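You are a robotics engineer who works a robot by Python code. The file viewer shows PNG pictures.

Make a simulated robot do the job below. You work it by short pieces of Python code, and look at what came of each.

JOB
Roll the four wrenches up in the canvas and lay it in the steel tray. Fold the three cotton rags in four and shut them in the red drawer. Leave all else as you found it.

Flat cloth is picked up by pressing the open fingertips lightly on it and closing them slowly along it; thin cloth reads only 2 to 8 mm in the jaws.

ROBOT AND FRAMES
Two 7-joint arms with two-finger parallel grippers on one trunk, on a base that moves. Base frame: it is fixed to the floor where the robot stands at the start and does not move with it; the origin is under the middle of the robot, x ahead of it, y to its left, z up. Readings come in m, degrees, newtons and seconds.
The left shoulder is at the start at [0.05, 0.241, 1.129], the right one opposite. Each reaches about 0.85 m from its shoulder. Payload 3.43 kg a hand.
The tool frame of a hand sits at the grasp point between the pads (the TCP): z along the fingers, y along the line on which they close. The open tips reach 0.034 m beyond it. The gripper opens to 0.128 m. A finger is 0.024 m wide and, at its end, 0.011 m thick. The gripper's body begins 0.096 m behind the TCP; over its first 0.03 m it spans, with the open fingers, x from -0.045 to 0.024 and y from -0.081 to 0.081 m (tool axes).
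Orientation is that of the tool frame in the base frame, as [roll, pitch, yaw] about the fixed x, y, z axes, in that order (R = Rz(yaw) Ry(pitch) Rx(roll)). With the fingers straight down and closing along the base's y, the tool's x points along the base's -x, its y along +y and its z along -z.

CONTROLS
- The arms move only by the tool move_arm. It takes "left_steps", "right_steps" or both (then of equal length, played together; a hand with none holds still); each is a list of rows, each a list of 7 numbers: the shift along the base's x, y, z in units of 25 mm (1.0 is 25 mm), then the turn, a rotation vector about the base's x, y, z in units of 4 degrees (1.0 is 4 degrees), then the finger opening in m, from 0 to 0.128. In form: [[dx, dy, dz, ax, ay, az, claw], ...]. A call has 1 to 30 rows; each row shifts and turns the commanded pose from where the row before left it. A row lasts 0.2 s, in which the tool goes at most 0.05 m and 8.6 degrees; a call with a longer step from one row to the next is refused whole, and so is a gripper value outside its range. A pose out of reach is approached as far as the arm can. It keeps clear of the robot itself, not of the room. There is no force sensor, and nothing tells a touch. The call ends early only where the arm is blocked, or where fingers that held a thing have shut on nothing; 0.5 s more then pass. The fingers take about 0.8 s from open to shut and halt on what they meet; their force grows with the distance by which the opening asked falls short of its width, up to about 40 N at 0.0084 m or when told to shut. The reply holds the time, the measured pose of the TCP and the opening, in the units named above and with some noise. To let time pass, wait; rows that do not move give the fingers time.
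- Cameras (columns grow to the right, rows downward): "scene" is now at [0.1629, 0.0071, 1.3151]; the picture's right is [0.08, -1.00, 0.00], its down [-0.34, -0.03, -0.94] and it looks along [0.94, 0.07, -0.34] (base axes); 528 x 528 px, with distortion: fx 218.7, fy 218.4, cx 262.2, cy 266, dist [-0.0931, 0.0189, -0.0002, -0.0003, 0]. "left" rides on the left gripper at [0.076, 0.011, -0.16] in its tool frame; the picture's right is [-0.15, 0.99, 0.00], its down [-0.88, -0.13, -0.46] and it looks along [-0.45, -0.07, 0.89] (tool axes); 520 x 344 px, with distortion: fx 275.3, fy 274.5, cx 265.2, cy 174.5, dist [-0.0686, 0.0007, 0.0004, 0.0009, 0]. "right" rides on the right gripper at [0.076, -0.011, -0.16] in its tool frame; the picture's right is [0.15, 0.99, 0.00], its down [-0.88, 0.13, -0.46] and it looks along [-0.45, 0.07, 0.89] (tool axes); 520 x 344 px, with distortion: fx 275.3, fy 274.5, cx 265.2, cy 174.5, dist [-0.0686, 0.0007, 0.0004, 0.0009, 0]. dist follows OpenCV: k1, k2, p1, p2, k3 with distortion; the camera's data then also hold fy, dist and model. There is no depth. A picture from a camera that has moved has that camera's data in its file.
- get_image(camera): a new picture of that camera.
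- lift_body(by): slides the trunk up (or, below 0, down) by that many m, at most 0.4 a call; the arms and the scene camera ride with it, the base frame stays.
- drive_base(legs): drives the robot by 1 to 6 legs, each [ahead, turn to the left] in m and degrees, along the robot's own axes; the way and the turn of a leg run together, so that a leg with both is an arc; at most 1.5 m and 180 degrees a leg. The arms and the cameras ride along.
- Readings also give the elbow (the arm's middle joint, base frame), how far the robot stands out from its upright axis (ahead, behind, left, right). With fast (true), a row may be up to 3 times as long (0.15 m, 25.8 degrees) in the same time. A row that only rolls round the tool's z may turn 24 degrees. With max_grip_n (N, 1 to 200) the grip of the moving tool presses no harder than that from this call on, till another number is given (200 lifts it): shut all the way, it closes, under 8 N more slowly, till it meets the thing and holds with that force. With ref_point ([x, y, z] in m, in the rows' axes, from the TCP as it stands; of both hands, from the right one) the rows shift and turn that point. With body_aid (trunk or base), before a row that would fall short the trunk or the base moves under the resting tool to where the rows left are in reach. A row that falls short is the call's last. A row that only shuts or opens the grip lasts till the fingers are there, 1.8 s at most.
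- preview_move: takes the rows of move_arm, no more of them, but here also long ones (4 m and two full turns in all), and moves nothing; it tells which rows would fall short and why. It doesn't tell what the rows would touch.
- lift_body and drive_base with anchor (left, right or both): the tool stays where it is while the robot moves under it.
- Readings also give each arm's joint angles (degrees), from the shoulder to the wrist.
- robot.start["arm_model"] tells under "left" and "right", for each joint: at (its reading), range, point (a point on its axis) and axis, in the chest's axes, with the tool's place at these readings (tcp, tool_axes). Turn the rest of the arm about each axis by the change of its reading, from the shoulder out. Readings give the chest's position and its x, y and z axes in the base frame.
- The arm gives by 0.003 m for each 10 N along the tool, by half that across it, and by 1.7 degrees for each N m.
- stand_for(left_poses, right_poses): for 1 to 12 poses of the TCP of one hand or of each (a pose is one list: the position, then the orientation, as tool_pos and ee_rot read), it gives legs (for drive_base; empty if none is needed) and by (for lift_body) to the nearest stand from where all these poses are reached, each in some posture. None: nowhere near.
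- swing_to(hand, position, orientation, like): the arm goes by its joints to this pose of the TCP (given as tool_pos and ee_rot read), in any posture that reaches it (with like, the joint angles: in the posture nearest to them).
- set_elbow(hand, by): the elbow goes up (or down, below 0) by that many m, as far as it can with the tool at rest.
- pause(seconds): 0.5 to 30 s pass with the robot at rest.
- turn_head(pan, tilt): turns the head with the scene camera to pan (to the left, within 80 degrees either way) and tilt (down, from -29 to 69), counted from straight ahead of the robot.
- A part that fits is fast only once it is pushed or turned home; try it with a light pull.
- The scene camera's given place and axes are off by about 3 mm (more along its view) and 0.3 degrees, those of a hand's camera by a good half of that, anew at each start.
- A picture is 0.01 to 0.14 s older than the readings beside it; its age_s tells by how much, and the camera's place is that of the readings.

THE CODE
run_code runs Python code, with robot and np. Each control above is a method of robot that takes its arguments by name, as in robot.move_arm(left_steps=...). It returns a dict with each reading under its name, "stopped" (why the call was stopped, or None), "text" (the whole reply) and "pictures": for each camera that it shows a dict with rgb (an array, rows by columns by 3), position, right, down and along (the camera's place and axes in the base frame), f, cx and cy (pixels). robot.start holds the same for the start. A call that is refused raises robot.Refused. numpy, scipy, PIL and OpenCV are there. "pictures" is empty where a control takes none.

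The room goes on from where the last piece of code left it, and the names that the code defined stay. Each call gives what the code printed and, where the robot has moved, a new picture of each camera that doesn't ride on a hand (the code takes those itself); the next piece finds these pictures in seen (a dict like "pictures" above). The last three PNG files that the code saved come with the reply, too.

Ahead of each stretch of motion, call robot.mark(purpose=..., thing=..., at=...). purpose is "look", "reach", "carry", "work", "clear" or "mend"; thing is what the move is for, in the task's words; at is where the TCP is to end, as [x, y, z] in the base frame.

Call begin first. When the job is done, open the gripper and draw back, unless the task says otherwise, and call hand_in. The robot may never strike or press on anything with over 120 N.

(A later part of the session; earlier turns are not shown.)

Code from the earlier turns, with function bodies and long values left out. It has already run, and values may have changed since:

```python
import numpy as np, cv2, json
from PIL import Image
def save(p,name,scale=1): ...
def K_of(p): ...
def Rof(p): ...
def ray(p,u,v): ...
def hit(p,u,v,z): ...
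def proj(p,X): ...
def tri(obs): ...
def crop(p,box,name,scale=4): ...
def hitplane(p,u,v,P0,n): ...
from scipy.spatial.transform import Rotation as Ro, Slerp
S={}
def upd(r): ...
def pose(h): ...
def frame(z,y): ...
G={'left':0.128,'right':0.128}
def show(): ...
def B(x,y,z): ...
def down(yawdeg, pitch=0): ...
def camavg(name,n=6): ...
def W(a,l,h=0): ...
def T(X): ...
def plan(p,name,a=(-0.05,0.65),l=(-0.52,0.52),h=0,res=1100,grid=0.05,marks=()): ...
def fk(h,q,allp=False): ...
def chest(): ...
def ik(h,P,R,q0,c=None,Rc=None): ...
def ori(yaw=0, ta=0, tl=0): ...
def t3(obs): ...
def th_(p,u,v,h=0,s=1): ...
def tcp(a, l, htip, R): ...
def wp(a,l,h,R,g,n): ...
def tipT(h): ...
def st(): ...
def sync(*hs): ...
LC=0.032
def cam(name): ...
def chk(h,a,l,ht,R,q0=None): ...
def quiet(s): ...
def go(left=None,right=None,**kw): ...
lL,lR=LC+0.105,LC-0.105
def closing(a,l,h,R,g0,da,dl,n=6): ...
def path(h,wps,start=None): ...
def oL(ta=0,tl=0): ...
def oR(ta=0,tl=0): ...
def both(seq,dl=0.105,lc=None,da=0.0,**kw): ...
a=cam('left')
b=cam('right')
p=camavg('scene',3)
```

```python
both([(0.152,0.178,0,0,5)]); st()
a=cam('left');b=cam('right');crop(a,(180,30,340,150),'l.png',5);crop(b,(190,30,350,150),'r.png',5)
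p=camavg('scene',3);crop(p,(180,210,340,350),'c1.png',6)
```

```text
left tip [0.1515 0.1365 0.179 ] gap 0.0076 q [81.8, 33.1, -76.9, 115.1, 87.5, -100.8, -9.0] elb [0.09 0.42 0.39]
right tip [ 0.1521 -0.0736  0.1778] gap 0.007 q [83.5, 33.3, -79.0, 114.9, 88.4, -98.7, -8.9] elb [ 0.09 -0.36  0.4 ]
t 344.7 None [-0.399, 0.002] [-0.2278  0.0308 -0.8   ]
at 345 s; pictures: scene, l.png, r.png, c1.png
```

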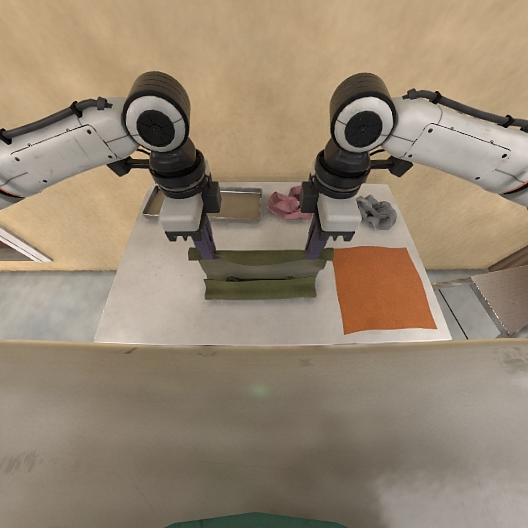

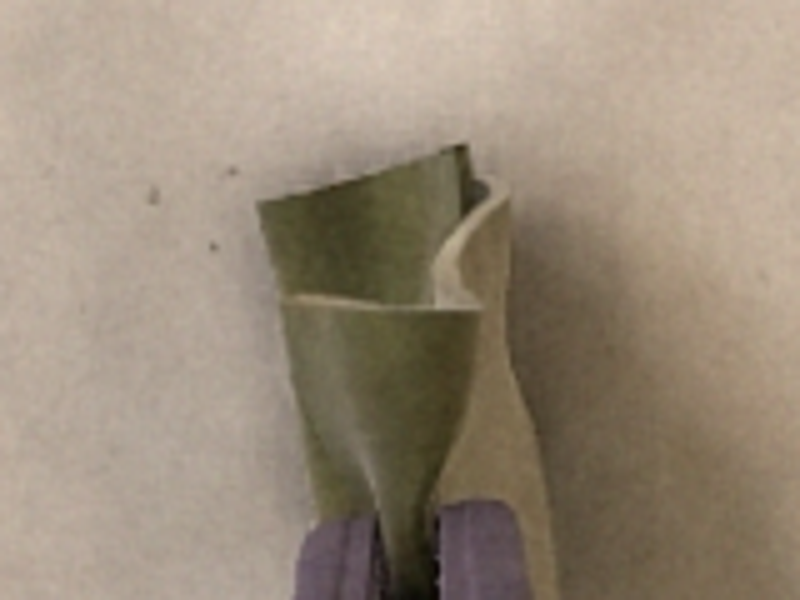

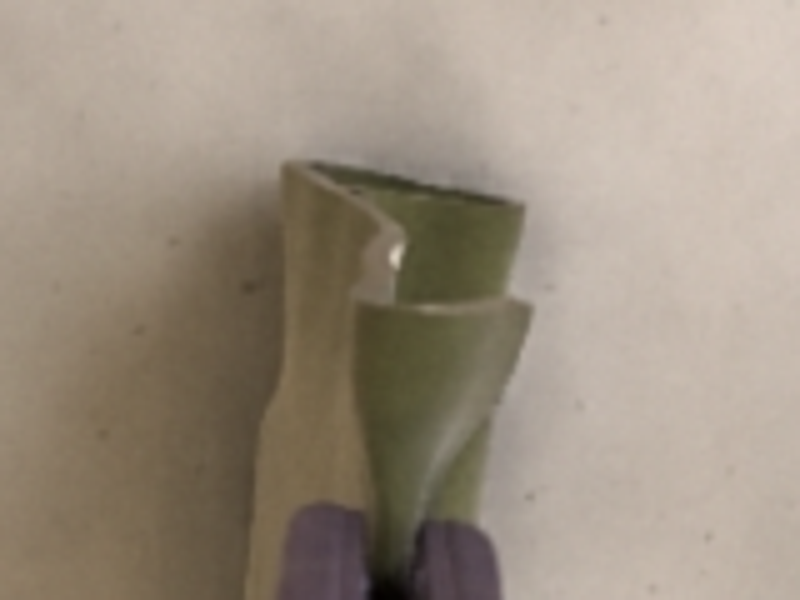

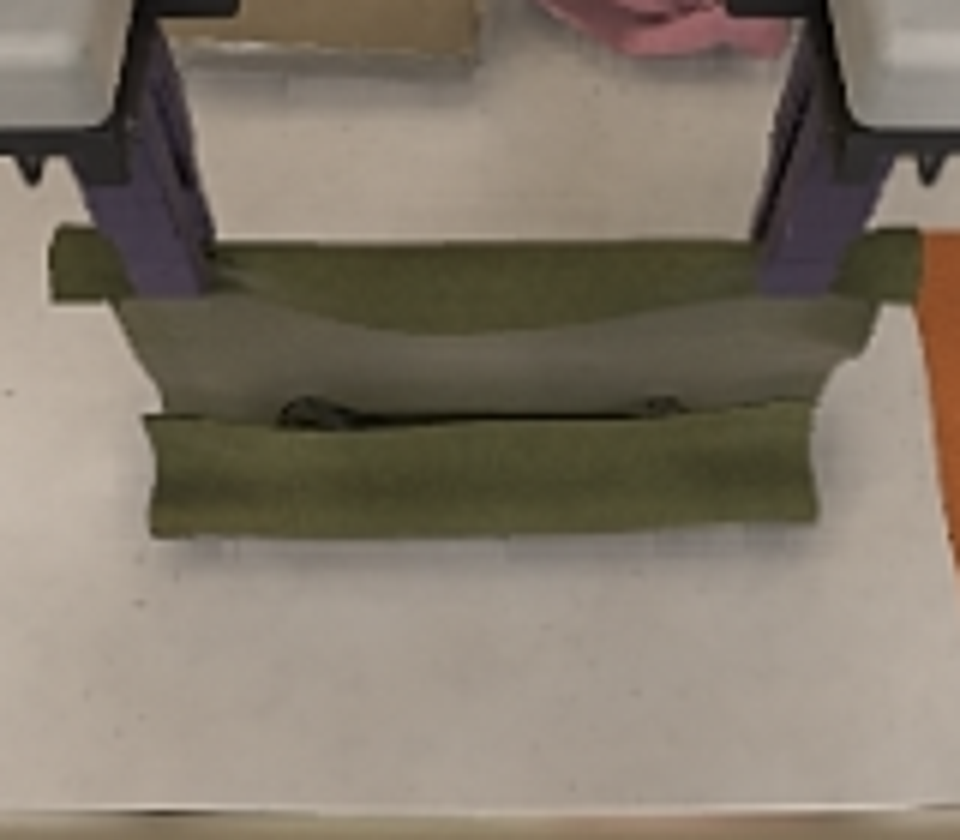

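```python
arc=[(0.112,0.166,-4,0,3),(0.066,0.135,-9,0,3),(0.036,0.088,-14,0,3),(0.030,0.045,-15,0,3)]
both(arc,preview=True)
for s_ in arc: chk('left',s_[0],lL,s_[1],oL(s_[2]))
robot.mark(purpose="work",thing="canvas",at=tcp(0.03,lL,0.045,oL(-15)).tolist())
both(arc); st()
a=cam('left');b=cam('right');save(a,'l.png',1.5);save(b,'r.png',1.5)
p=camavg('scene',3);crop(p,(180,210,340,350),'c1.png',6)
```

```text
every row is in reach

left (0.112, 0.137, 0.166) 0.0 0.0 [  80.   34.  -77.  120.   90. -100.   -5.] [0.08 0.43 0.38]
left (0.066, 0.137, 0.135) 0.0 0.0 [ 75.  35. -80. 124.  90. -98.  -1.] [0.08 0.43 0.36]
left (0.036, 0.137, 0.088) 0.0 0.0 [ 69.  35. -84. 124.  86. -95.  -2.] [0.07 0.44 0.34]
left (0.03, 0.137, 0.045) 0.0 0.0 [ 64.  35. -88. 121.  81. -91.  -5.] [0.06 0.43 0.31]
left tip [0.0303 0.1367 0.0459] gap 0.0079 q [64.8, 35.2, -87.9, 120.7, 81.2, -91.1, -4.4] elb [0.06 0.43 0.32]
right tip [ 0.0305 -0.0735  0.0449] gap 0.007 q [66.5, 35.0, -89.9, 120.4, 81.9, -89.2, -4.5] elb [ 0.06 -0.37  0.32]
t 347.7 None [-0.399, 0.002] [-0.2278  0.0308 -0.8   ]
at 348 s; pictures: scene, l.png, r.png, c1.png
```

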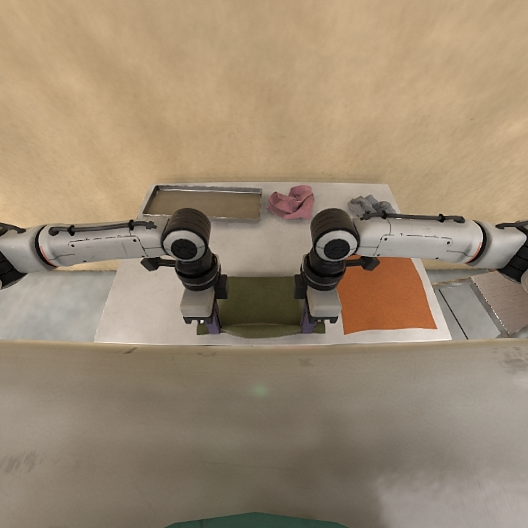

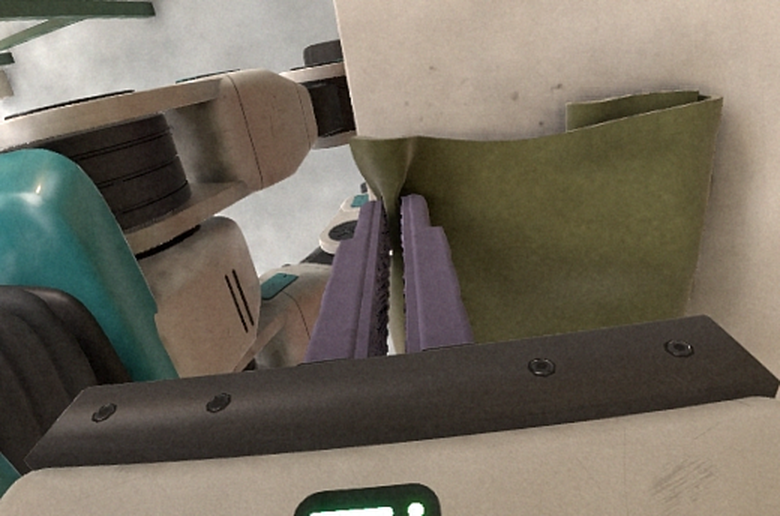

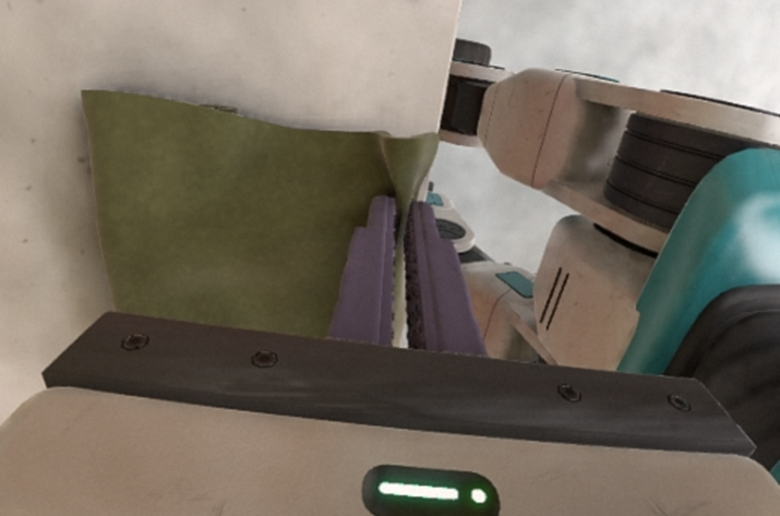

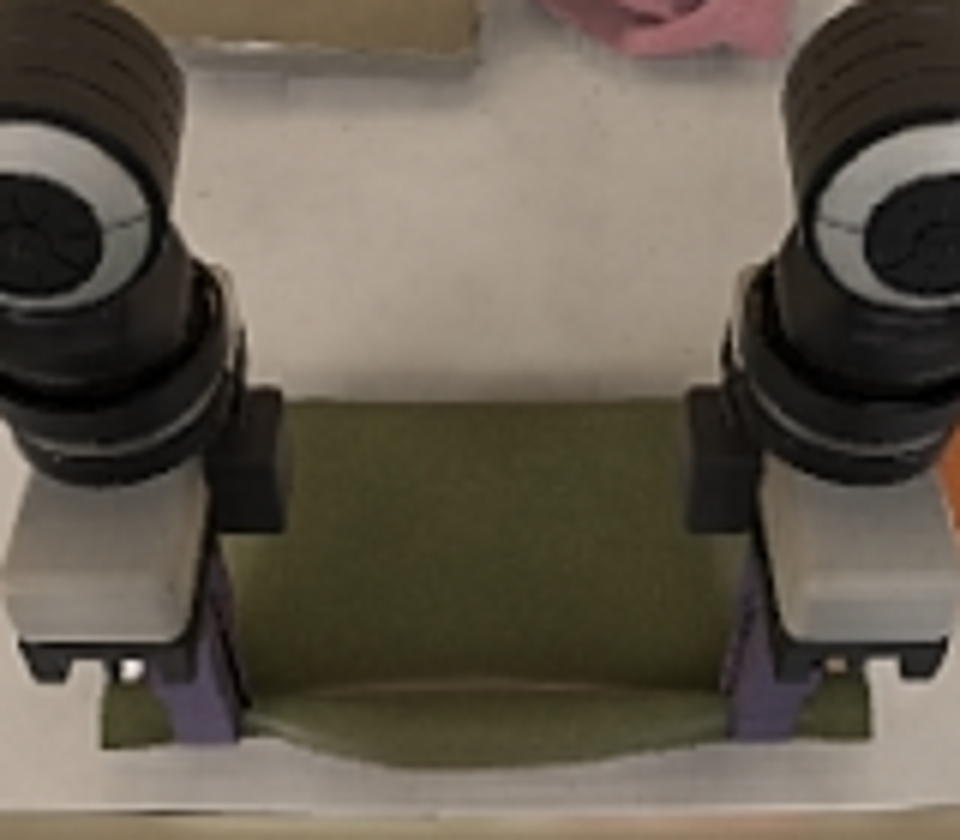

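```python
both([(0.032,0.014,-15,0,3),(0.032,0.014,-15,0.03,2),(0.032,0.014,-15,0.03,1),(0.014,0.022,-15,0.03,2),(0.014,0.055,-15,0.03,2)])
robot.mark(purpose="reach",thing="canvas",at=tcp(0.142,LC+0.07,0.004,oL()).tolist())
both([(0.07,0.075,-6,0.06,2),(0.142,0.07,0,0.092,3)],dl=0.11); st()
a=cam('left');b=cam('right')
p=camavg('scene',3);crop(p,(180,210,340,350),'c1.png',6)
save(a,'l.png',1.5);save(b,'r.png',1.5)
```

```text
left tip [0.1426 0.1413 0.0711] gap 0.0916 q [71.3, 34.8, -85.7, 115.1, 73.5, -90.7, -10.1] elb [0.07 0.43 0.34]
right tip [ 0.1427 -0.0791  0.0704] gap 0.0924 q [73.1, 34.9, -87.8, 114.6, 74.8, -88.9, -10.3] elb [ 0.07 -0.37  0.35]
t 352.0 None [-0.399, 0.002] [-0.2278  0.0308 -0.8   ]
at 352 s; pictures: scene, c1.png, l.png, r.png
```

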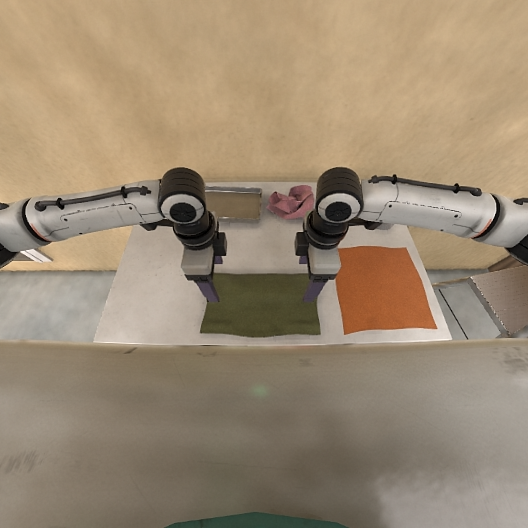

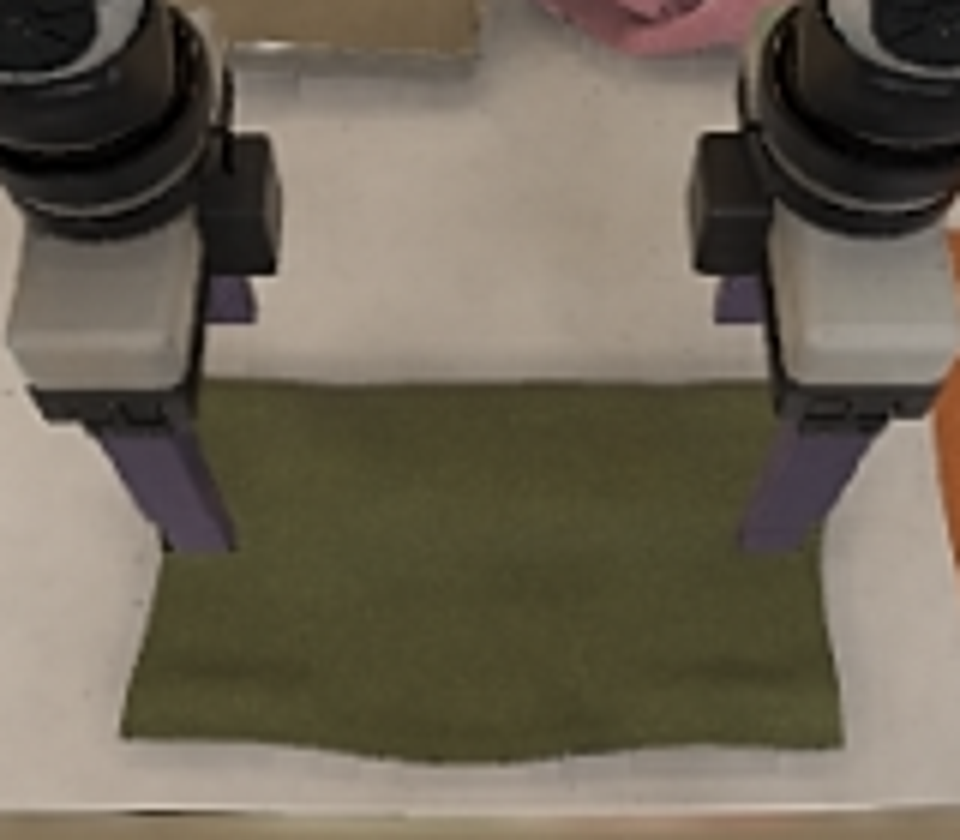

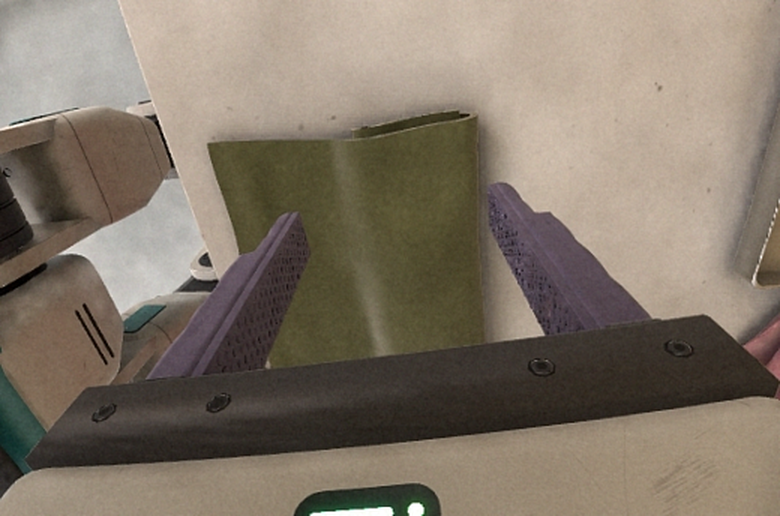

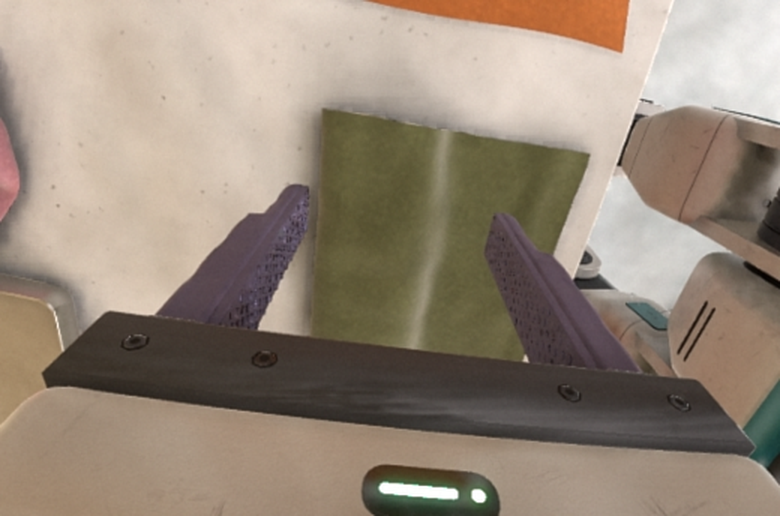

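```python
for uv in[(352,135),(478,120),(209,144)]: print(th_(a,*uv,0.008,1.5))
for uv in[(322,110),(312,330),(440,135),(415,340)]: print(th_(b,*uv,0.008,1.5))
Rg=oL(-2)
robot.mark(purpose="reach",thing="canvas",at=tcp(0.155,LC,0.002,Rg).tolist())
go(right=[wp(0.15,-0.22,0.12,oR(),0.04,6)],
   left=[wp(0.148,0.13,0.065,oL(-1),0.096,2),wp(0.156,LC,0.045,Rg,0.096,5),wp(0.156,LC,0.012,Rg,0.096,2),wp(0.156,LC,0.0012,Rg,0.096,2)]); st()
a=cam('left');save(a,'l.png',1.5)
```

```text
[0.1182 0.1756 0.008 ]
[0.1949 0.1738 0.008 ]
[0.0284 0.184  0.008 ]
[ 0.1936 -0.1195  0.008 ]
[0.191  0.0421 0.008 ]
[ 0.1217 -0.115   0.008 ]
[0.1113 0.0405 0.008 ]
left tip [0.1558 0.0313 0.0026] gap 0.0957 q [65.7, 12.9, -89.8, 92.5, 67.9, -86.6, -9.4] elb [0.1  0.32 0.3 ]
right tip [ 0.1505 -0.2208  0.1202] gap 0.0402 q [77.3, 60.7, -82.9, 120.9, 82.9, -89.6, -30.1] elb [-0.02 -0.47  0.39]
t 354.4 None [-0.399, 0.002] [-0.2278  0.0308 -0.8   ]
at 354 s; pictures: scene, l.png
```

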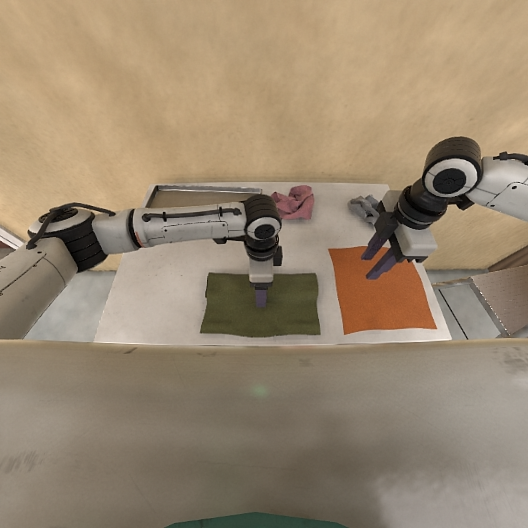

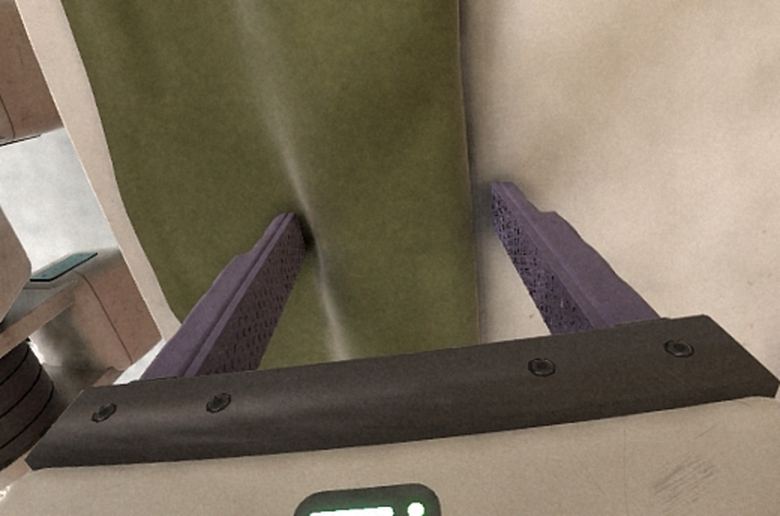

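```python
go(left=[wp(0.134,LC,0.0018,Rg,0.05,8),(None,None,0.0,1),(None,None,0.0,5)],max_grip_n=22); st()
a=cam('left');save(a,'l.png',1.5)
b=cam('right');save(b,'r.png',1.5)
p=camavg('scene',3);crop(p,(180,210,340,350),'c1.png',6)
```

```text
left tip [0.1346 0.0316 0.0035] gap 0.0473 q [65.7, 13.7, -91.2, 96.7, 67.9, -86.6, -6.0] elb [0.1  0.33 0.3 ]
right tip [ 0.1504 -0.2208  0.1202] gap 0.0402 q [77.3, 60.7, -82.9, 120.9, 82.9, -89.5, -30.1] elb [-0.02 -0.47  0.39]
t 358.3 None [-0.399, 0.002] [-0.2278  0.0308 -0.8   ]
at 360 s; pictures: scene, l.png, r.png, c1.png
```

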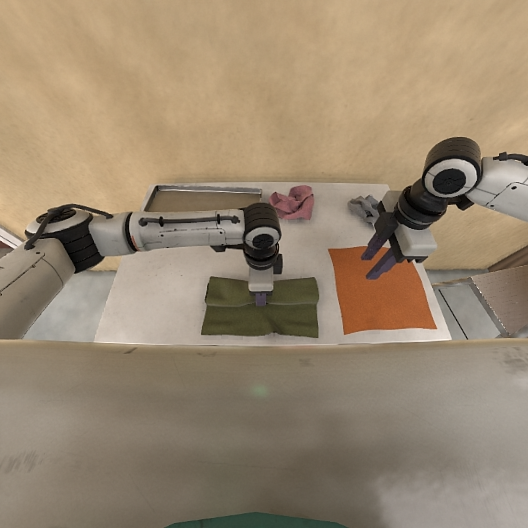

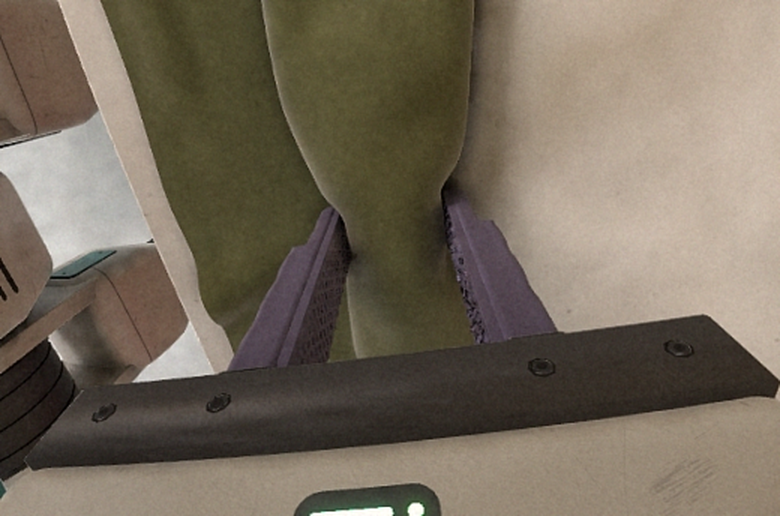

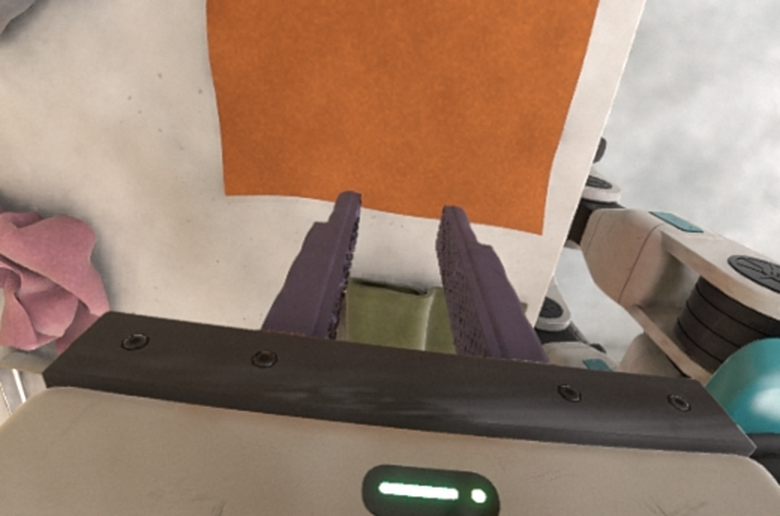

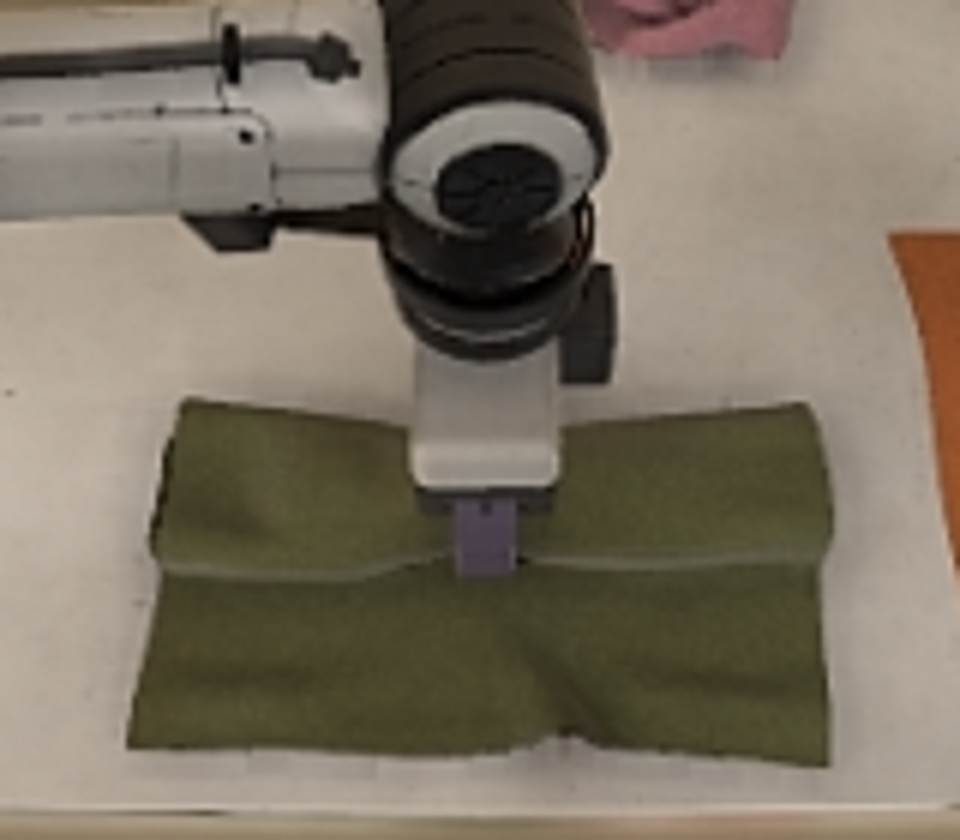

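```python
robot.mark(purpose="carry",thing="canvas roll",at=tcp(0.474,0.232,0.015,ori(-94.4,20)).tolist())
go(left=[wp(0.134,LC,0.02,Rg,0,3),wp(0.14,LC+0.005,0.06,oL(2),0,3),wp(0.18,LC+0.04,0.125,oL(8),0,5)]); st()
a=cam('left');save(a,'l.png',1.5)
b=cam('right');save(b,'r.png',1.5)
p=camavg('scene',3);crop(p,(150,190,340,350),'c1.png',5)
```

```text
left tip [0.1805 0.0711 0.1261] gap 0.0473 q [77.0, 21.8, -82.8, 109.7, 71.4, -95.8, -4.0] elb [0.11 0.37 0.36]
right tip [ 0.1506 -0.2209  0.12  ] gap 0.0402 q [77.3, 60.7, -82.9, 120.9, 82.9, -89.5, -30.1] elb [-0.02 -0.47  0.39]
t 362.2 None [-0.399, 0.002] [-0.2278  0.0308 -0.8   ]
at 365 s; pictures: scene, l.png, r.png, c1.png
```

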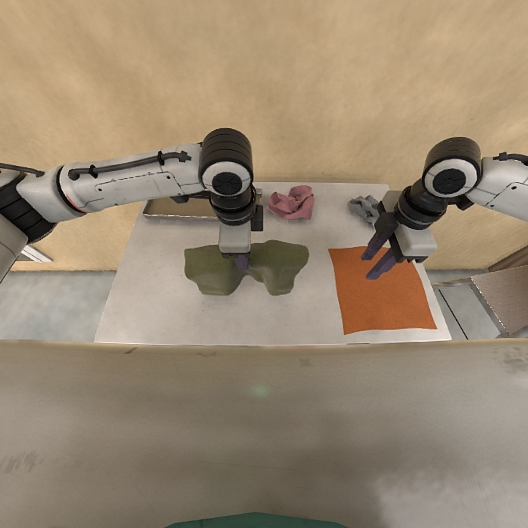

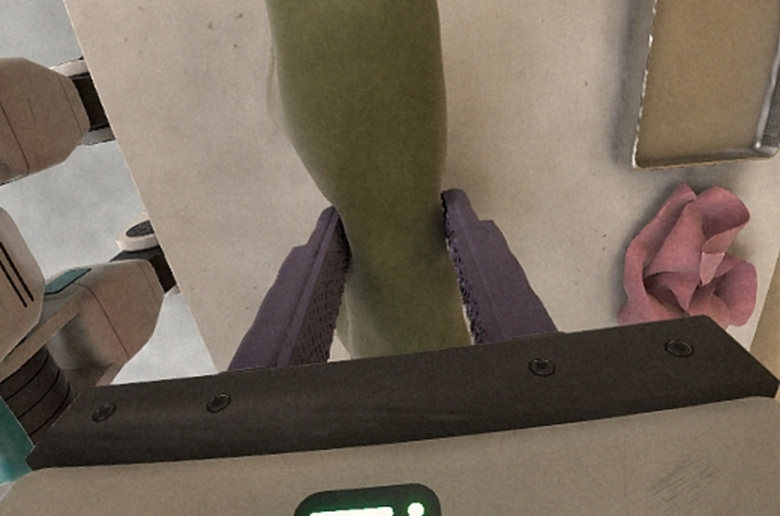

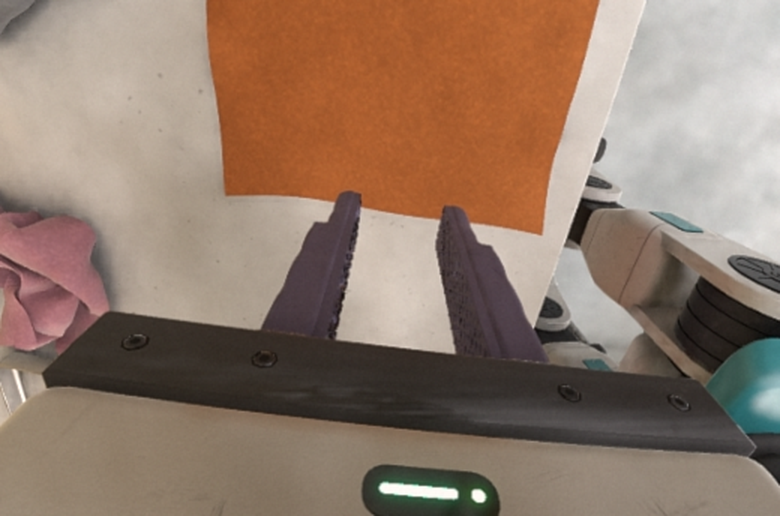

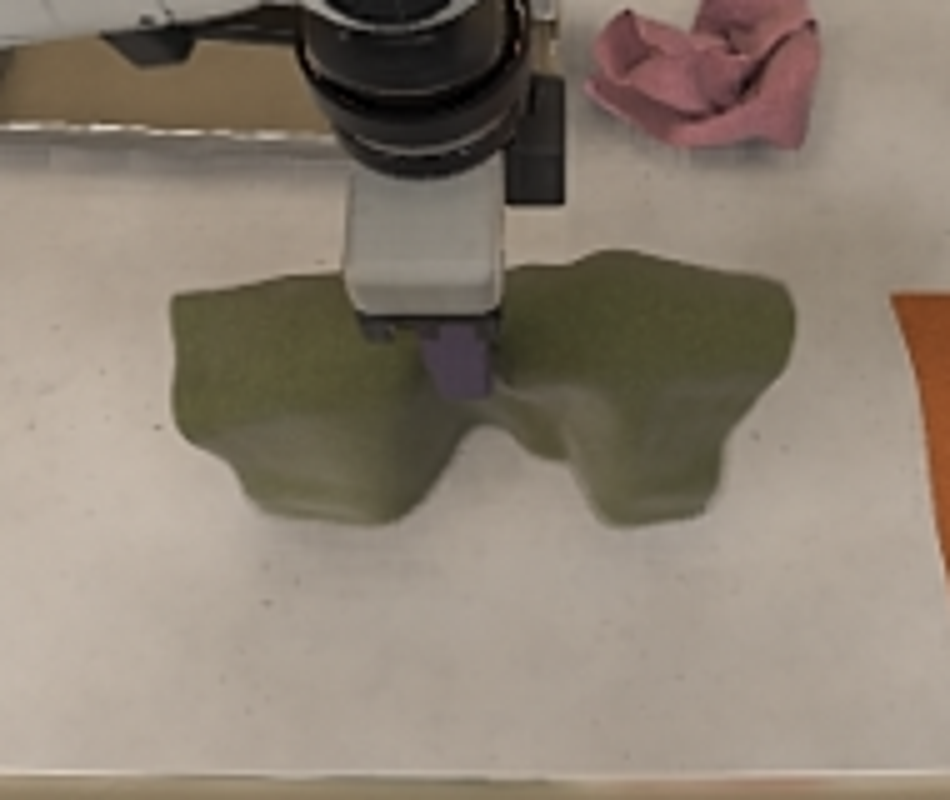

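```python
def oT(ta): return Ro.from_euler('z',-4.4,degrees=True)*oL(ta)
lw=[wp(0.33,0.20,0.13,oT(20),0,8),wp(0.46,0.228,0.13,oT(32),0,6),wp(0.575,0.224,0.125,oT(43),0,6)]
drag=[wp(0.578,0.224,0.088,oT(43),0,3),wp(0.525,0.228,0.062,oT(36),0,5),wp(0.487,0.231,0.036,oT(28),0,5),wp(0.470,0.232,0.018,oT(21),0,4)]
go(left=lw+drag[:1],preview=True)
for w in lw+drag: q,e,er,_=ik('left',w[0],w[1],S['left_joint angles']);print(q.round(0),round(e,1))
go(left=lw); st()
a=cam('left');save(a,'l.png',1.5)
p=camavg('scene',3);crop(p,(120,130,310,270),'c1.png',5)
```

```text
every row is in reach

[ 78.  39. -82.  99.  64. -80. -34.] 0.0
[ 73.  33. -74.  76.  54. -67. -49.] 0.0
[ 77.  17. -84.  42.  60. -43. -60.] 0.0
[ 75.  14. -86.  34.  62. -38. -63.] 0.0
[ 73.  22. -85.  50.  59. -47. -56.] 0.0
[ 71.  23. -83.  53.  62. -55. -58.] 0.0
[ 71.  19. -83.  45.  67. -59. -64.] 0.0
NOTE stopped in row 1 (left hand): the held thing left the tool; the commanded pose is now the measured one ["left joints allow a turn about the tool's z of: [170.0, -180.0]", 'stopped in row 1 (left hand): the held thing left the tool; the commanded pose is now the measured one']

left tip [0.1848 0.0753 0.126 ] gap 0.0 q [77.1, 22.3, -82.7, 109.3, 71.4, -95.6, -4.9] elb [0.11 0.37 0.36]
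right tip [ 0.1505 -0.2206  0.1202] gap 0.0402 q [77.3, 60.7, -82.9, 120.9, 82.9, -89.5, -30.1] elb [-0.02 -0.47  0.39]
t 367.5 stopped in row 1 (left hand): the held thing left the tool; the commanded pose is now the measured one [-0.4, 0.001] [-0.2278  0.0308 -0.8   ]
at 367 s; pictures: scene, l.png, c1.png
```

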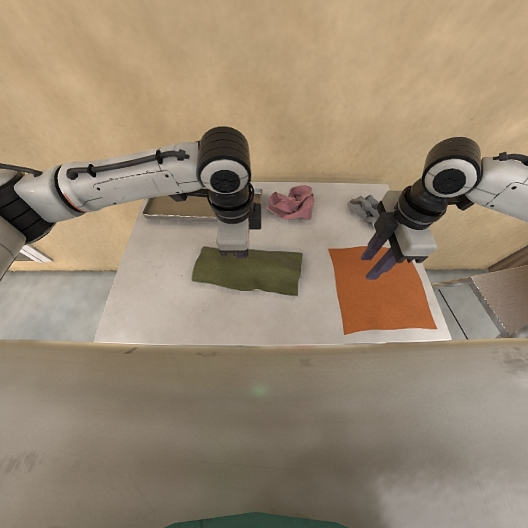

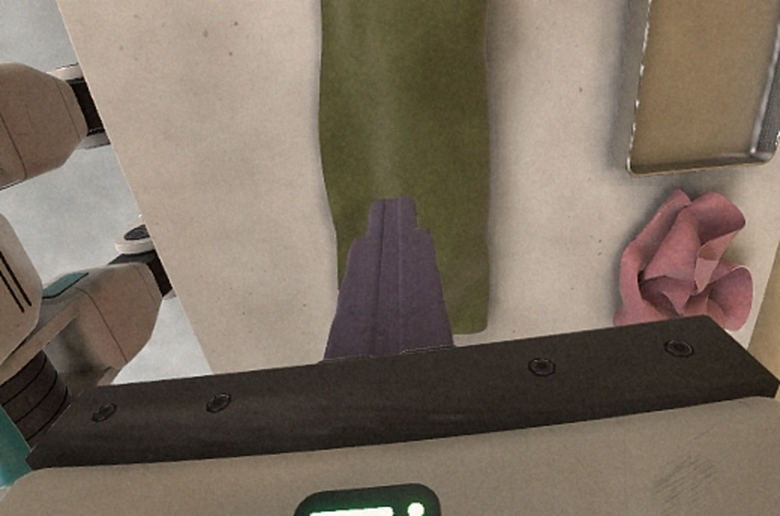

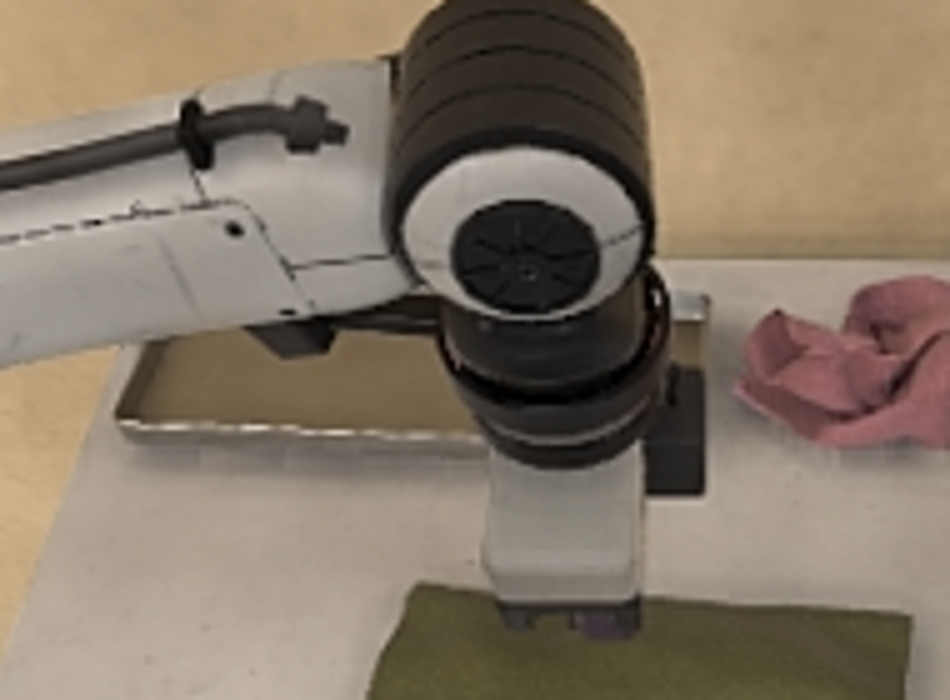

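```python
a=camavg('left',3);b=camavg('right',3);p=camavg('scene',4);sync()
crop(p,(170,220,330,320),'c1.png',6)
plan(p,'plan.png',a=(0.05,0.42),l=(-0.15,0.30),res=900,h=0.01,grid=0.02)
save(b,'r.png',1.5)
```

```text
at 367 s; pictures: c1.png, plan.png, r.png
```

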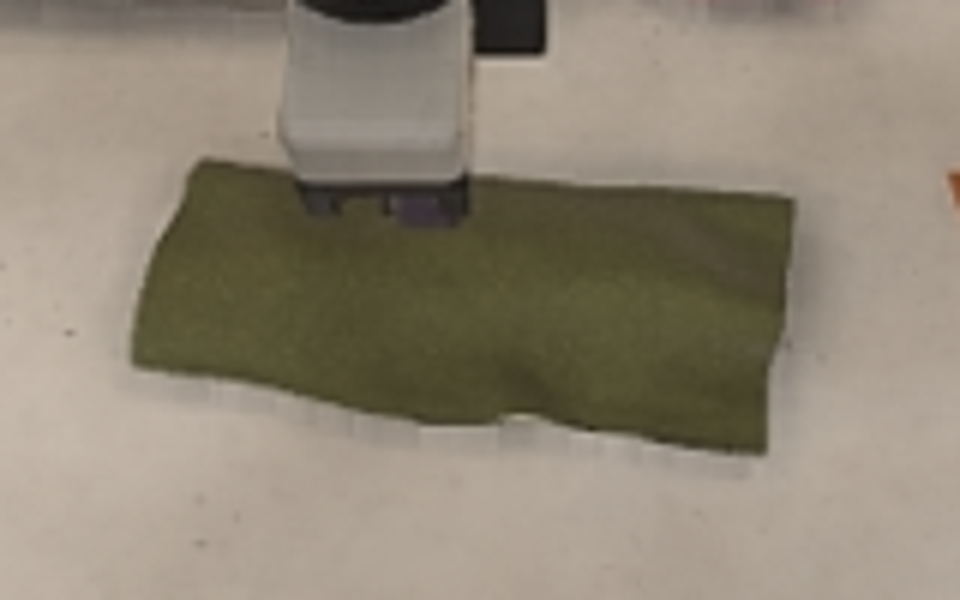

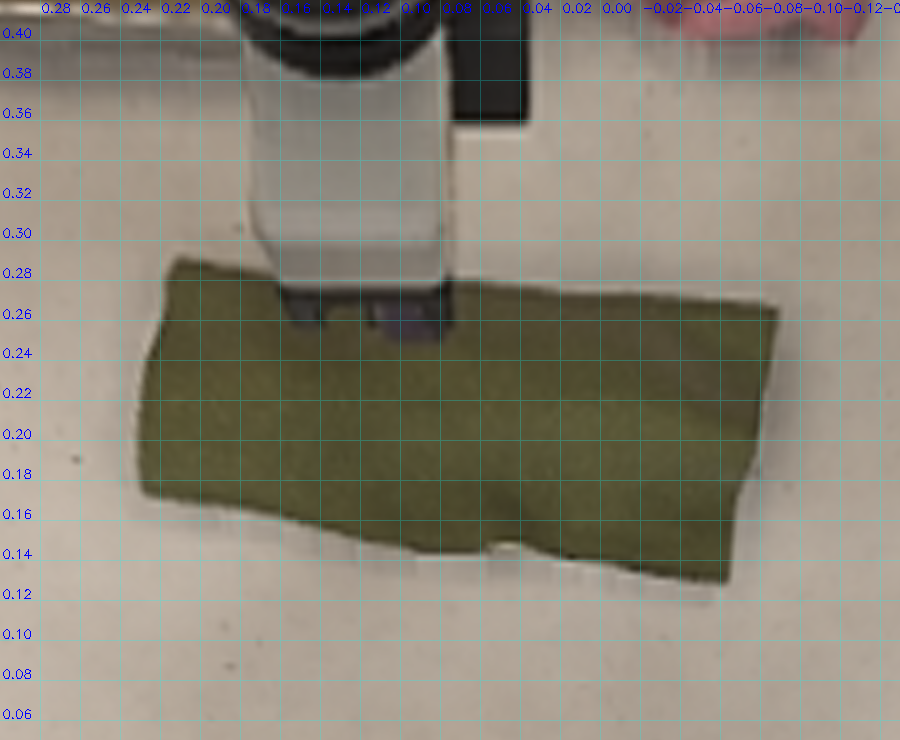

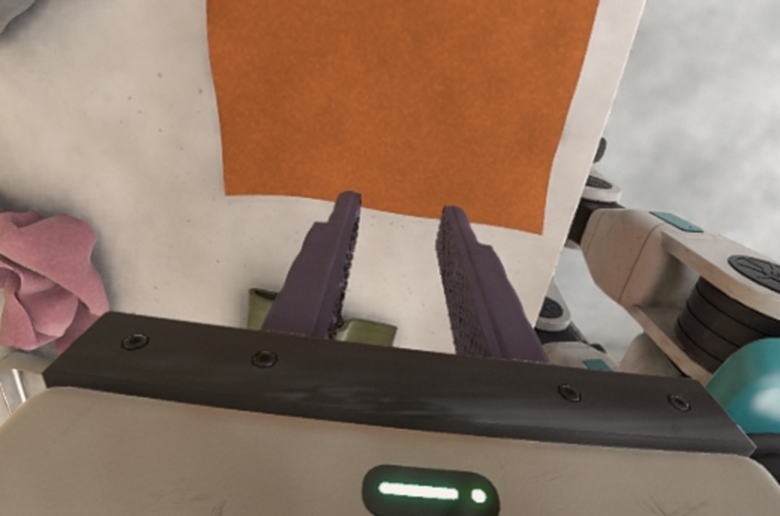

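```python
G['left']=0.0
robot.mark(purpose="mend",thing="canvas roll",at=tcp(0.235,0.245,0.06,oL(0,-50)).tolist())
lw=[wp(0.235,0.245,0.065,oL(0,-50),0.12,10)];rw=[wp(0.21,-0.09,0.065,oR(0,50),0.12,10)]
for h,w in(('left',lw[0]),('right',rw[0])): q,e,er,elb=ik(h,w[0],w[1],S[h+'_joint angles']);print(q.round(0),round(e,1),T(elb).round(2))
go(left=lw,right=rw,preview=True)
```

```text
[ 37.  54. -45.  80. 113. -74. -85.] 0.0 [-0.06  0.52  0.28]
[ 46.  55. -65.  94. 114. -56. -74.] 0.0 [-0.04 -0.45  0.3 ]
every row is in reach
at 367 s; pictures: scene
```

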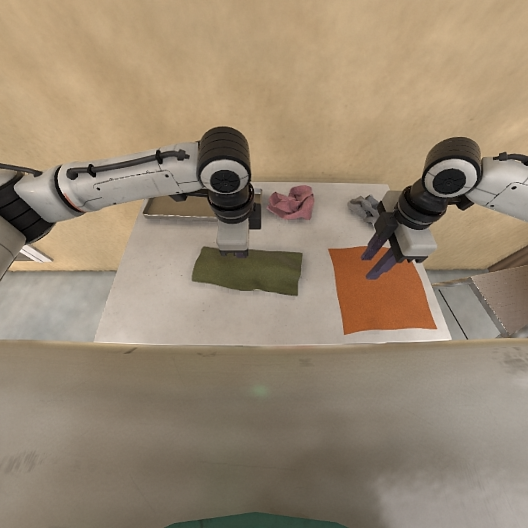

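```python
go(left=lw,right=rw); st()
a=camavg('left',3);b=camavg('right',3);p=camavg('scene',3)
def flip(p,box,name,scale):
    im=Image.fromarray(np.asarray(p['rgb']).astype(np.uint8)).crop(box).rotate(180)
    im.resize((int(im.width*scale),int(im.height*scale)),Image.BICUBIC).save(name)
flip(a,(130,30,400,240),'l.png',3.5);flip(b,(130,30,400,240),'r.png',3.5)
plan(p,'plan.png',a=(0.05,0.42),l=(-0.15,0.30),res=900,h=0.01,grid=0.02)
```

```text
left tip [0.2352 0.2451 0.0646] gap 0.1204 q [46.0, 58.0, -60.6, 79.6, 122.0, -68.2, -88.6] elb [-0.05  0.53  0.31]
right tip [ 0.2102 -0.09    0.066 ] gap 0.1201 q [52.4, 56.4, -73.6, 94.4, 118.1, -52.6, -75.2] elb [-0.03 -0.46  0.32]
t 370.0 None [-0.4, 0.001] [-0.2278  0.0308 -0.8   ]
at 370 s; pictures: scene, l.png, r.png, plan.png
```

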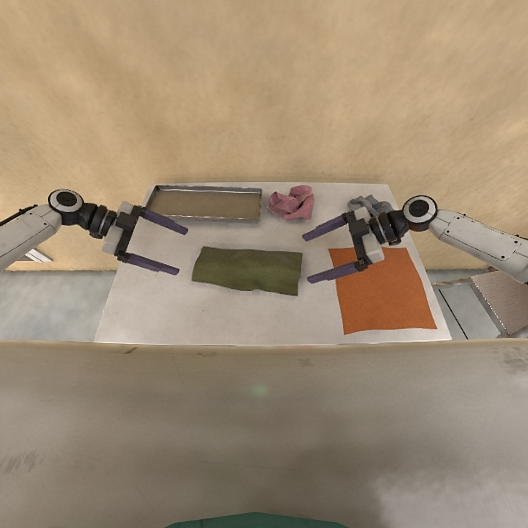

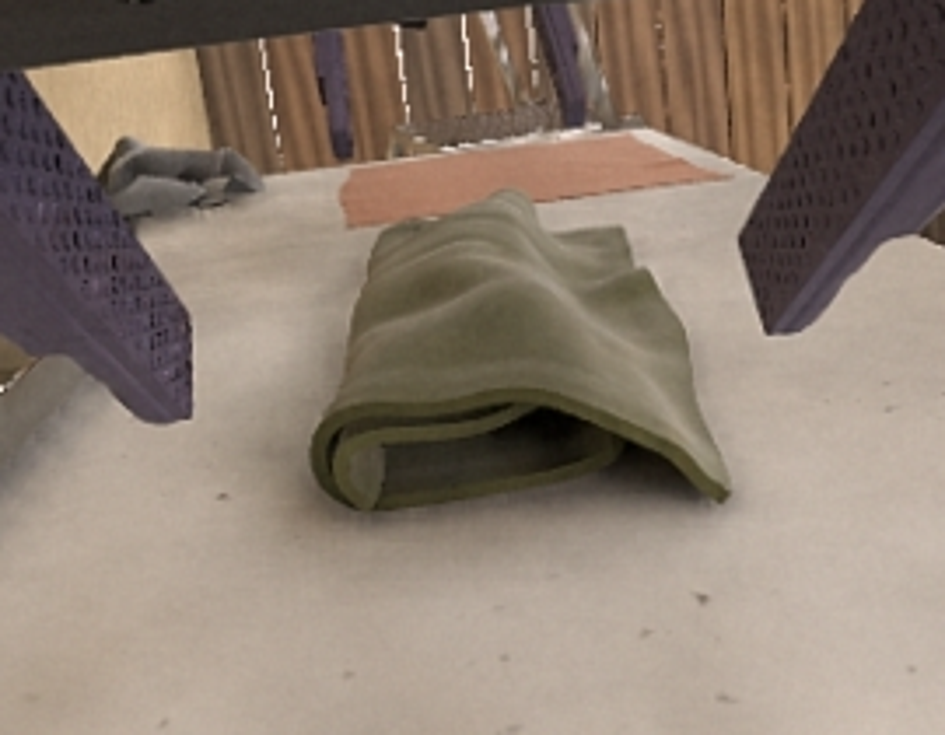

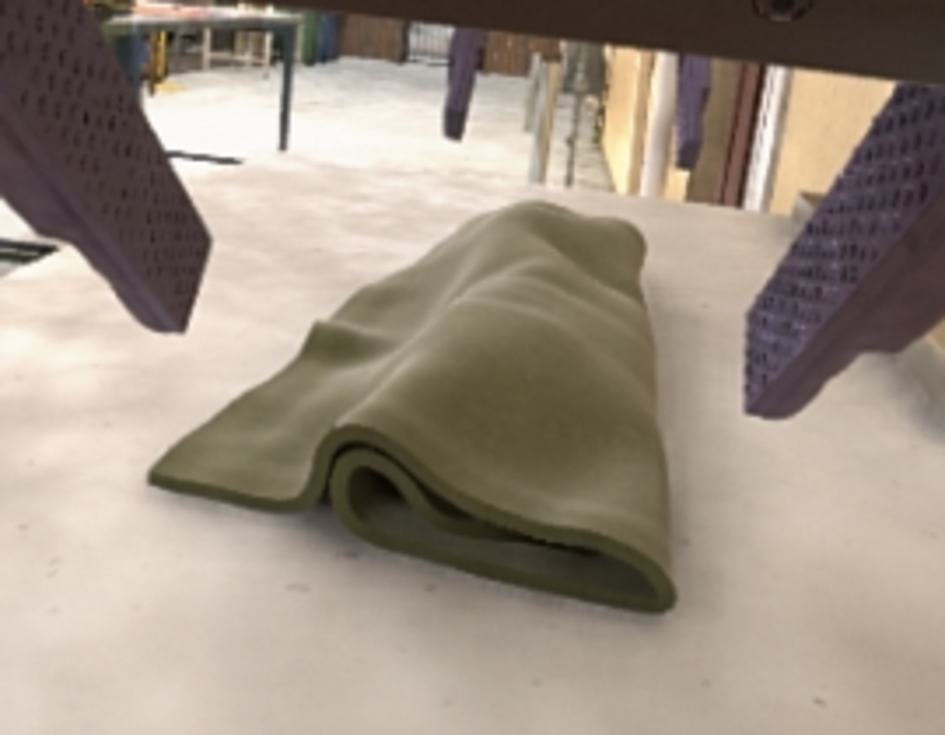

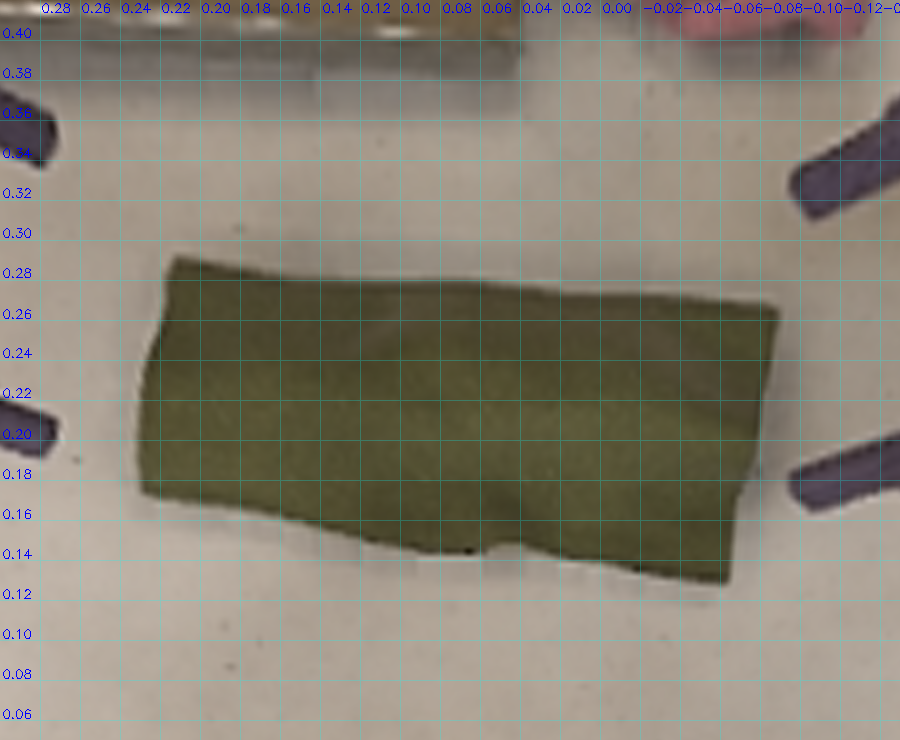

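```python
def fl(p,x,y,h,box=(130,30,400,240),s=3.5): return th_(p,box[2]-x/s-0.5,box[3]-y/s-0.5,h)
print('L tail corner',fl(a,728,495,0.002),'near nose',fl(a,625,448,0.009),'bottom',fl(a,560,480,0.002),'far',fl(a,312,450,0.012),'edge',fl(a,692,400,0.002),fl(a,685,330,0.002))
print('R tail corner',fl(b,150,478,0.003),'foot',fl(b,300,505,0.002),'nose',fl(b,330,490,0.012),'far',fl(b,675,598,0.005),'edge',fl(b,215,425,0.002),fl(b,295,355,0.002))
print(t3([(a,400-728/3.5-.5,240-495/3.5-.5),(p,192.5,280.5)]),t3([(b,400-150/3.5-.5,240-478/3.5-.5),(p,297.5,295.5)]))
```

```text
L tail corner [0.172  0.2232 0.002 ] near nose [0.1935 0.2022 0.009 ] bottom [0.2122 0.2015 0.002 ] far [0.2804 0.1809 0.012 ] edge [0.1618 0.1628 0.002 ] [0.1438 0.0994 0.002 ]
R tail corner [ 0.1305 -0.0673  0.003 ] foot [ 0.1709 -0.0673  0.002 ] nose [ 0.1799 -0.075   0.012 ] far [ 0.2647 -0.0891  0.005 ] edge [ 0.1349 -0.0301  0.002 ] [0.1422 0.033  0.002 ]
(array([0.1745, 0.2278, 0.0052]), array([0.0009, 0.0009])) (array([ 0.1304, -0.0661,  0.0025]), array([0.0005, 0.0005]))
at 370 s; pictures: none, as the robot has not moved
```

```python
YW=-5.0
def yz(R,y=None): return Ro.from_euler('z',YW if y is None else y,degrees=True)*R
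lL,lR=0.175,-0.035
robot.mark(purpose="mend",thing="canvas roll",at=tcp(0.166,lL,0.002,oL()).tolist())
go(left=[wp(0.20,0.19,0.06,yz(oL(0,-8)),0.025,7),wp(0.186,lL,0.022,yz(oL()),0.025,3),wp(0.167,lL,0.0008,yz(oL()),0.025,4)],
   right=[wp(0.17,-0.05,0.06,yz(oR(0,8)),0.025,7),wp(0.156,lR,0.022,yz(oR()),0.025,3),wp(0.150,lR,0.0008,yz(oR()),0.025,4)],max_grip_n=40); st()
a=cam('left');b=cam('right');save(a,'l.png',1.5);save(b,'r.png',1.5)
```

```text
left tip [0.1706 0.1737 0.0071] gap 0.025 q [64.0, 38.4, -87.1, 107.9, 65.4, -83.1, -24.4] elb [0.05 0.45 0.32]
right tip [ 0.1509 -0.0354  0.0038] gap 0.0244 q [71.1, 25.2, -97.2, 104.3, 69.0, -79.7, -2.8] elb [ 0.09 -0.33  0.33]
t 373.3 None [-0.4, 0.001] [-0.2278  0.0308 -0.8   ]
at 373 s; pictures: scene, l.png, r.png
```

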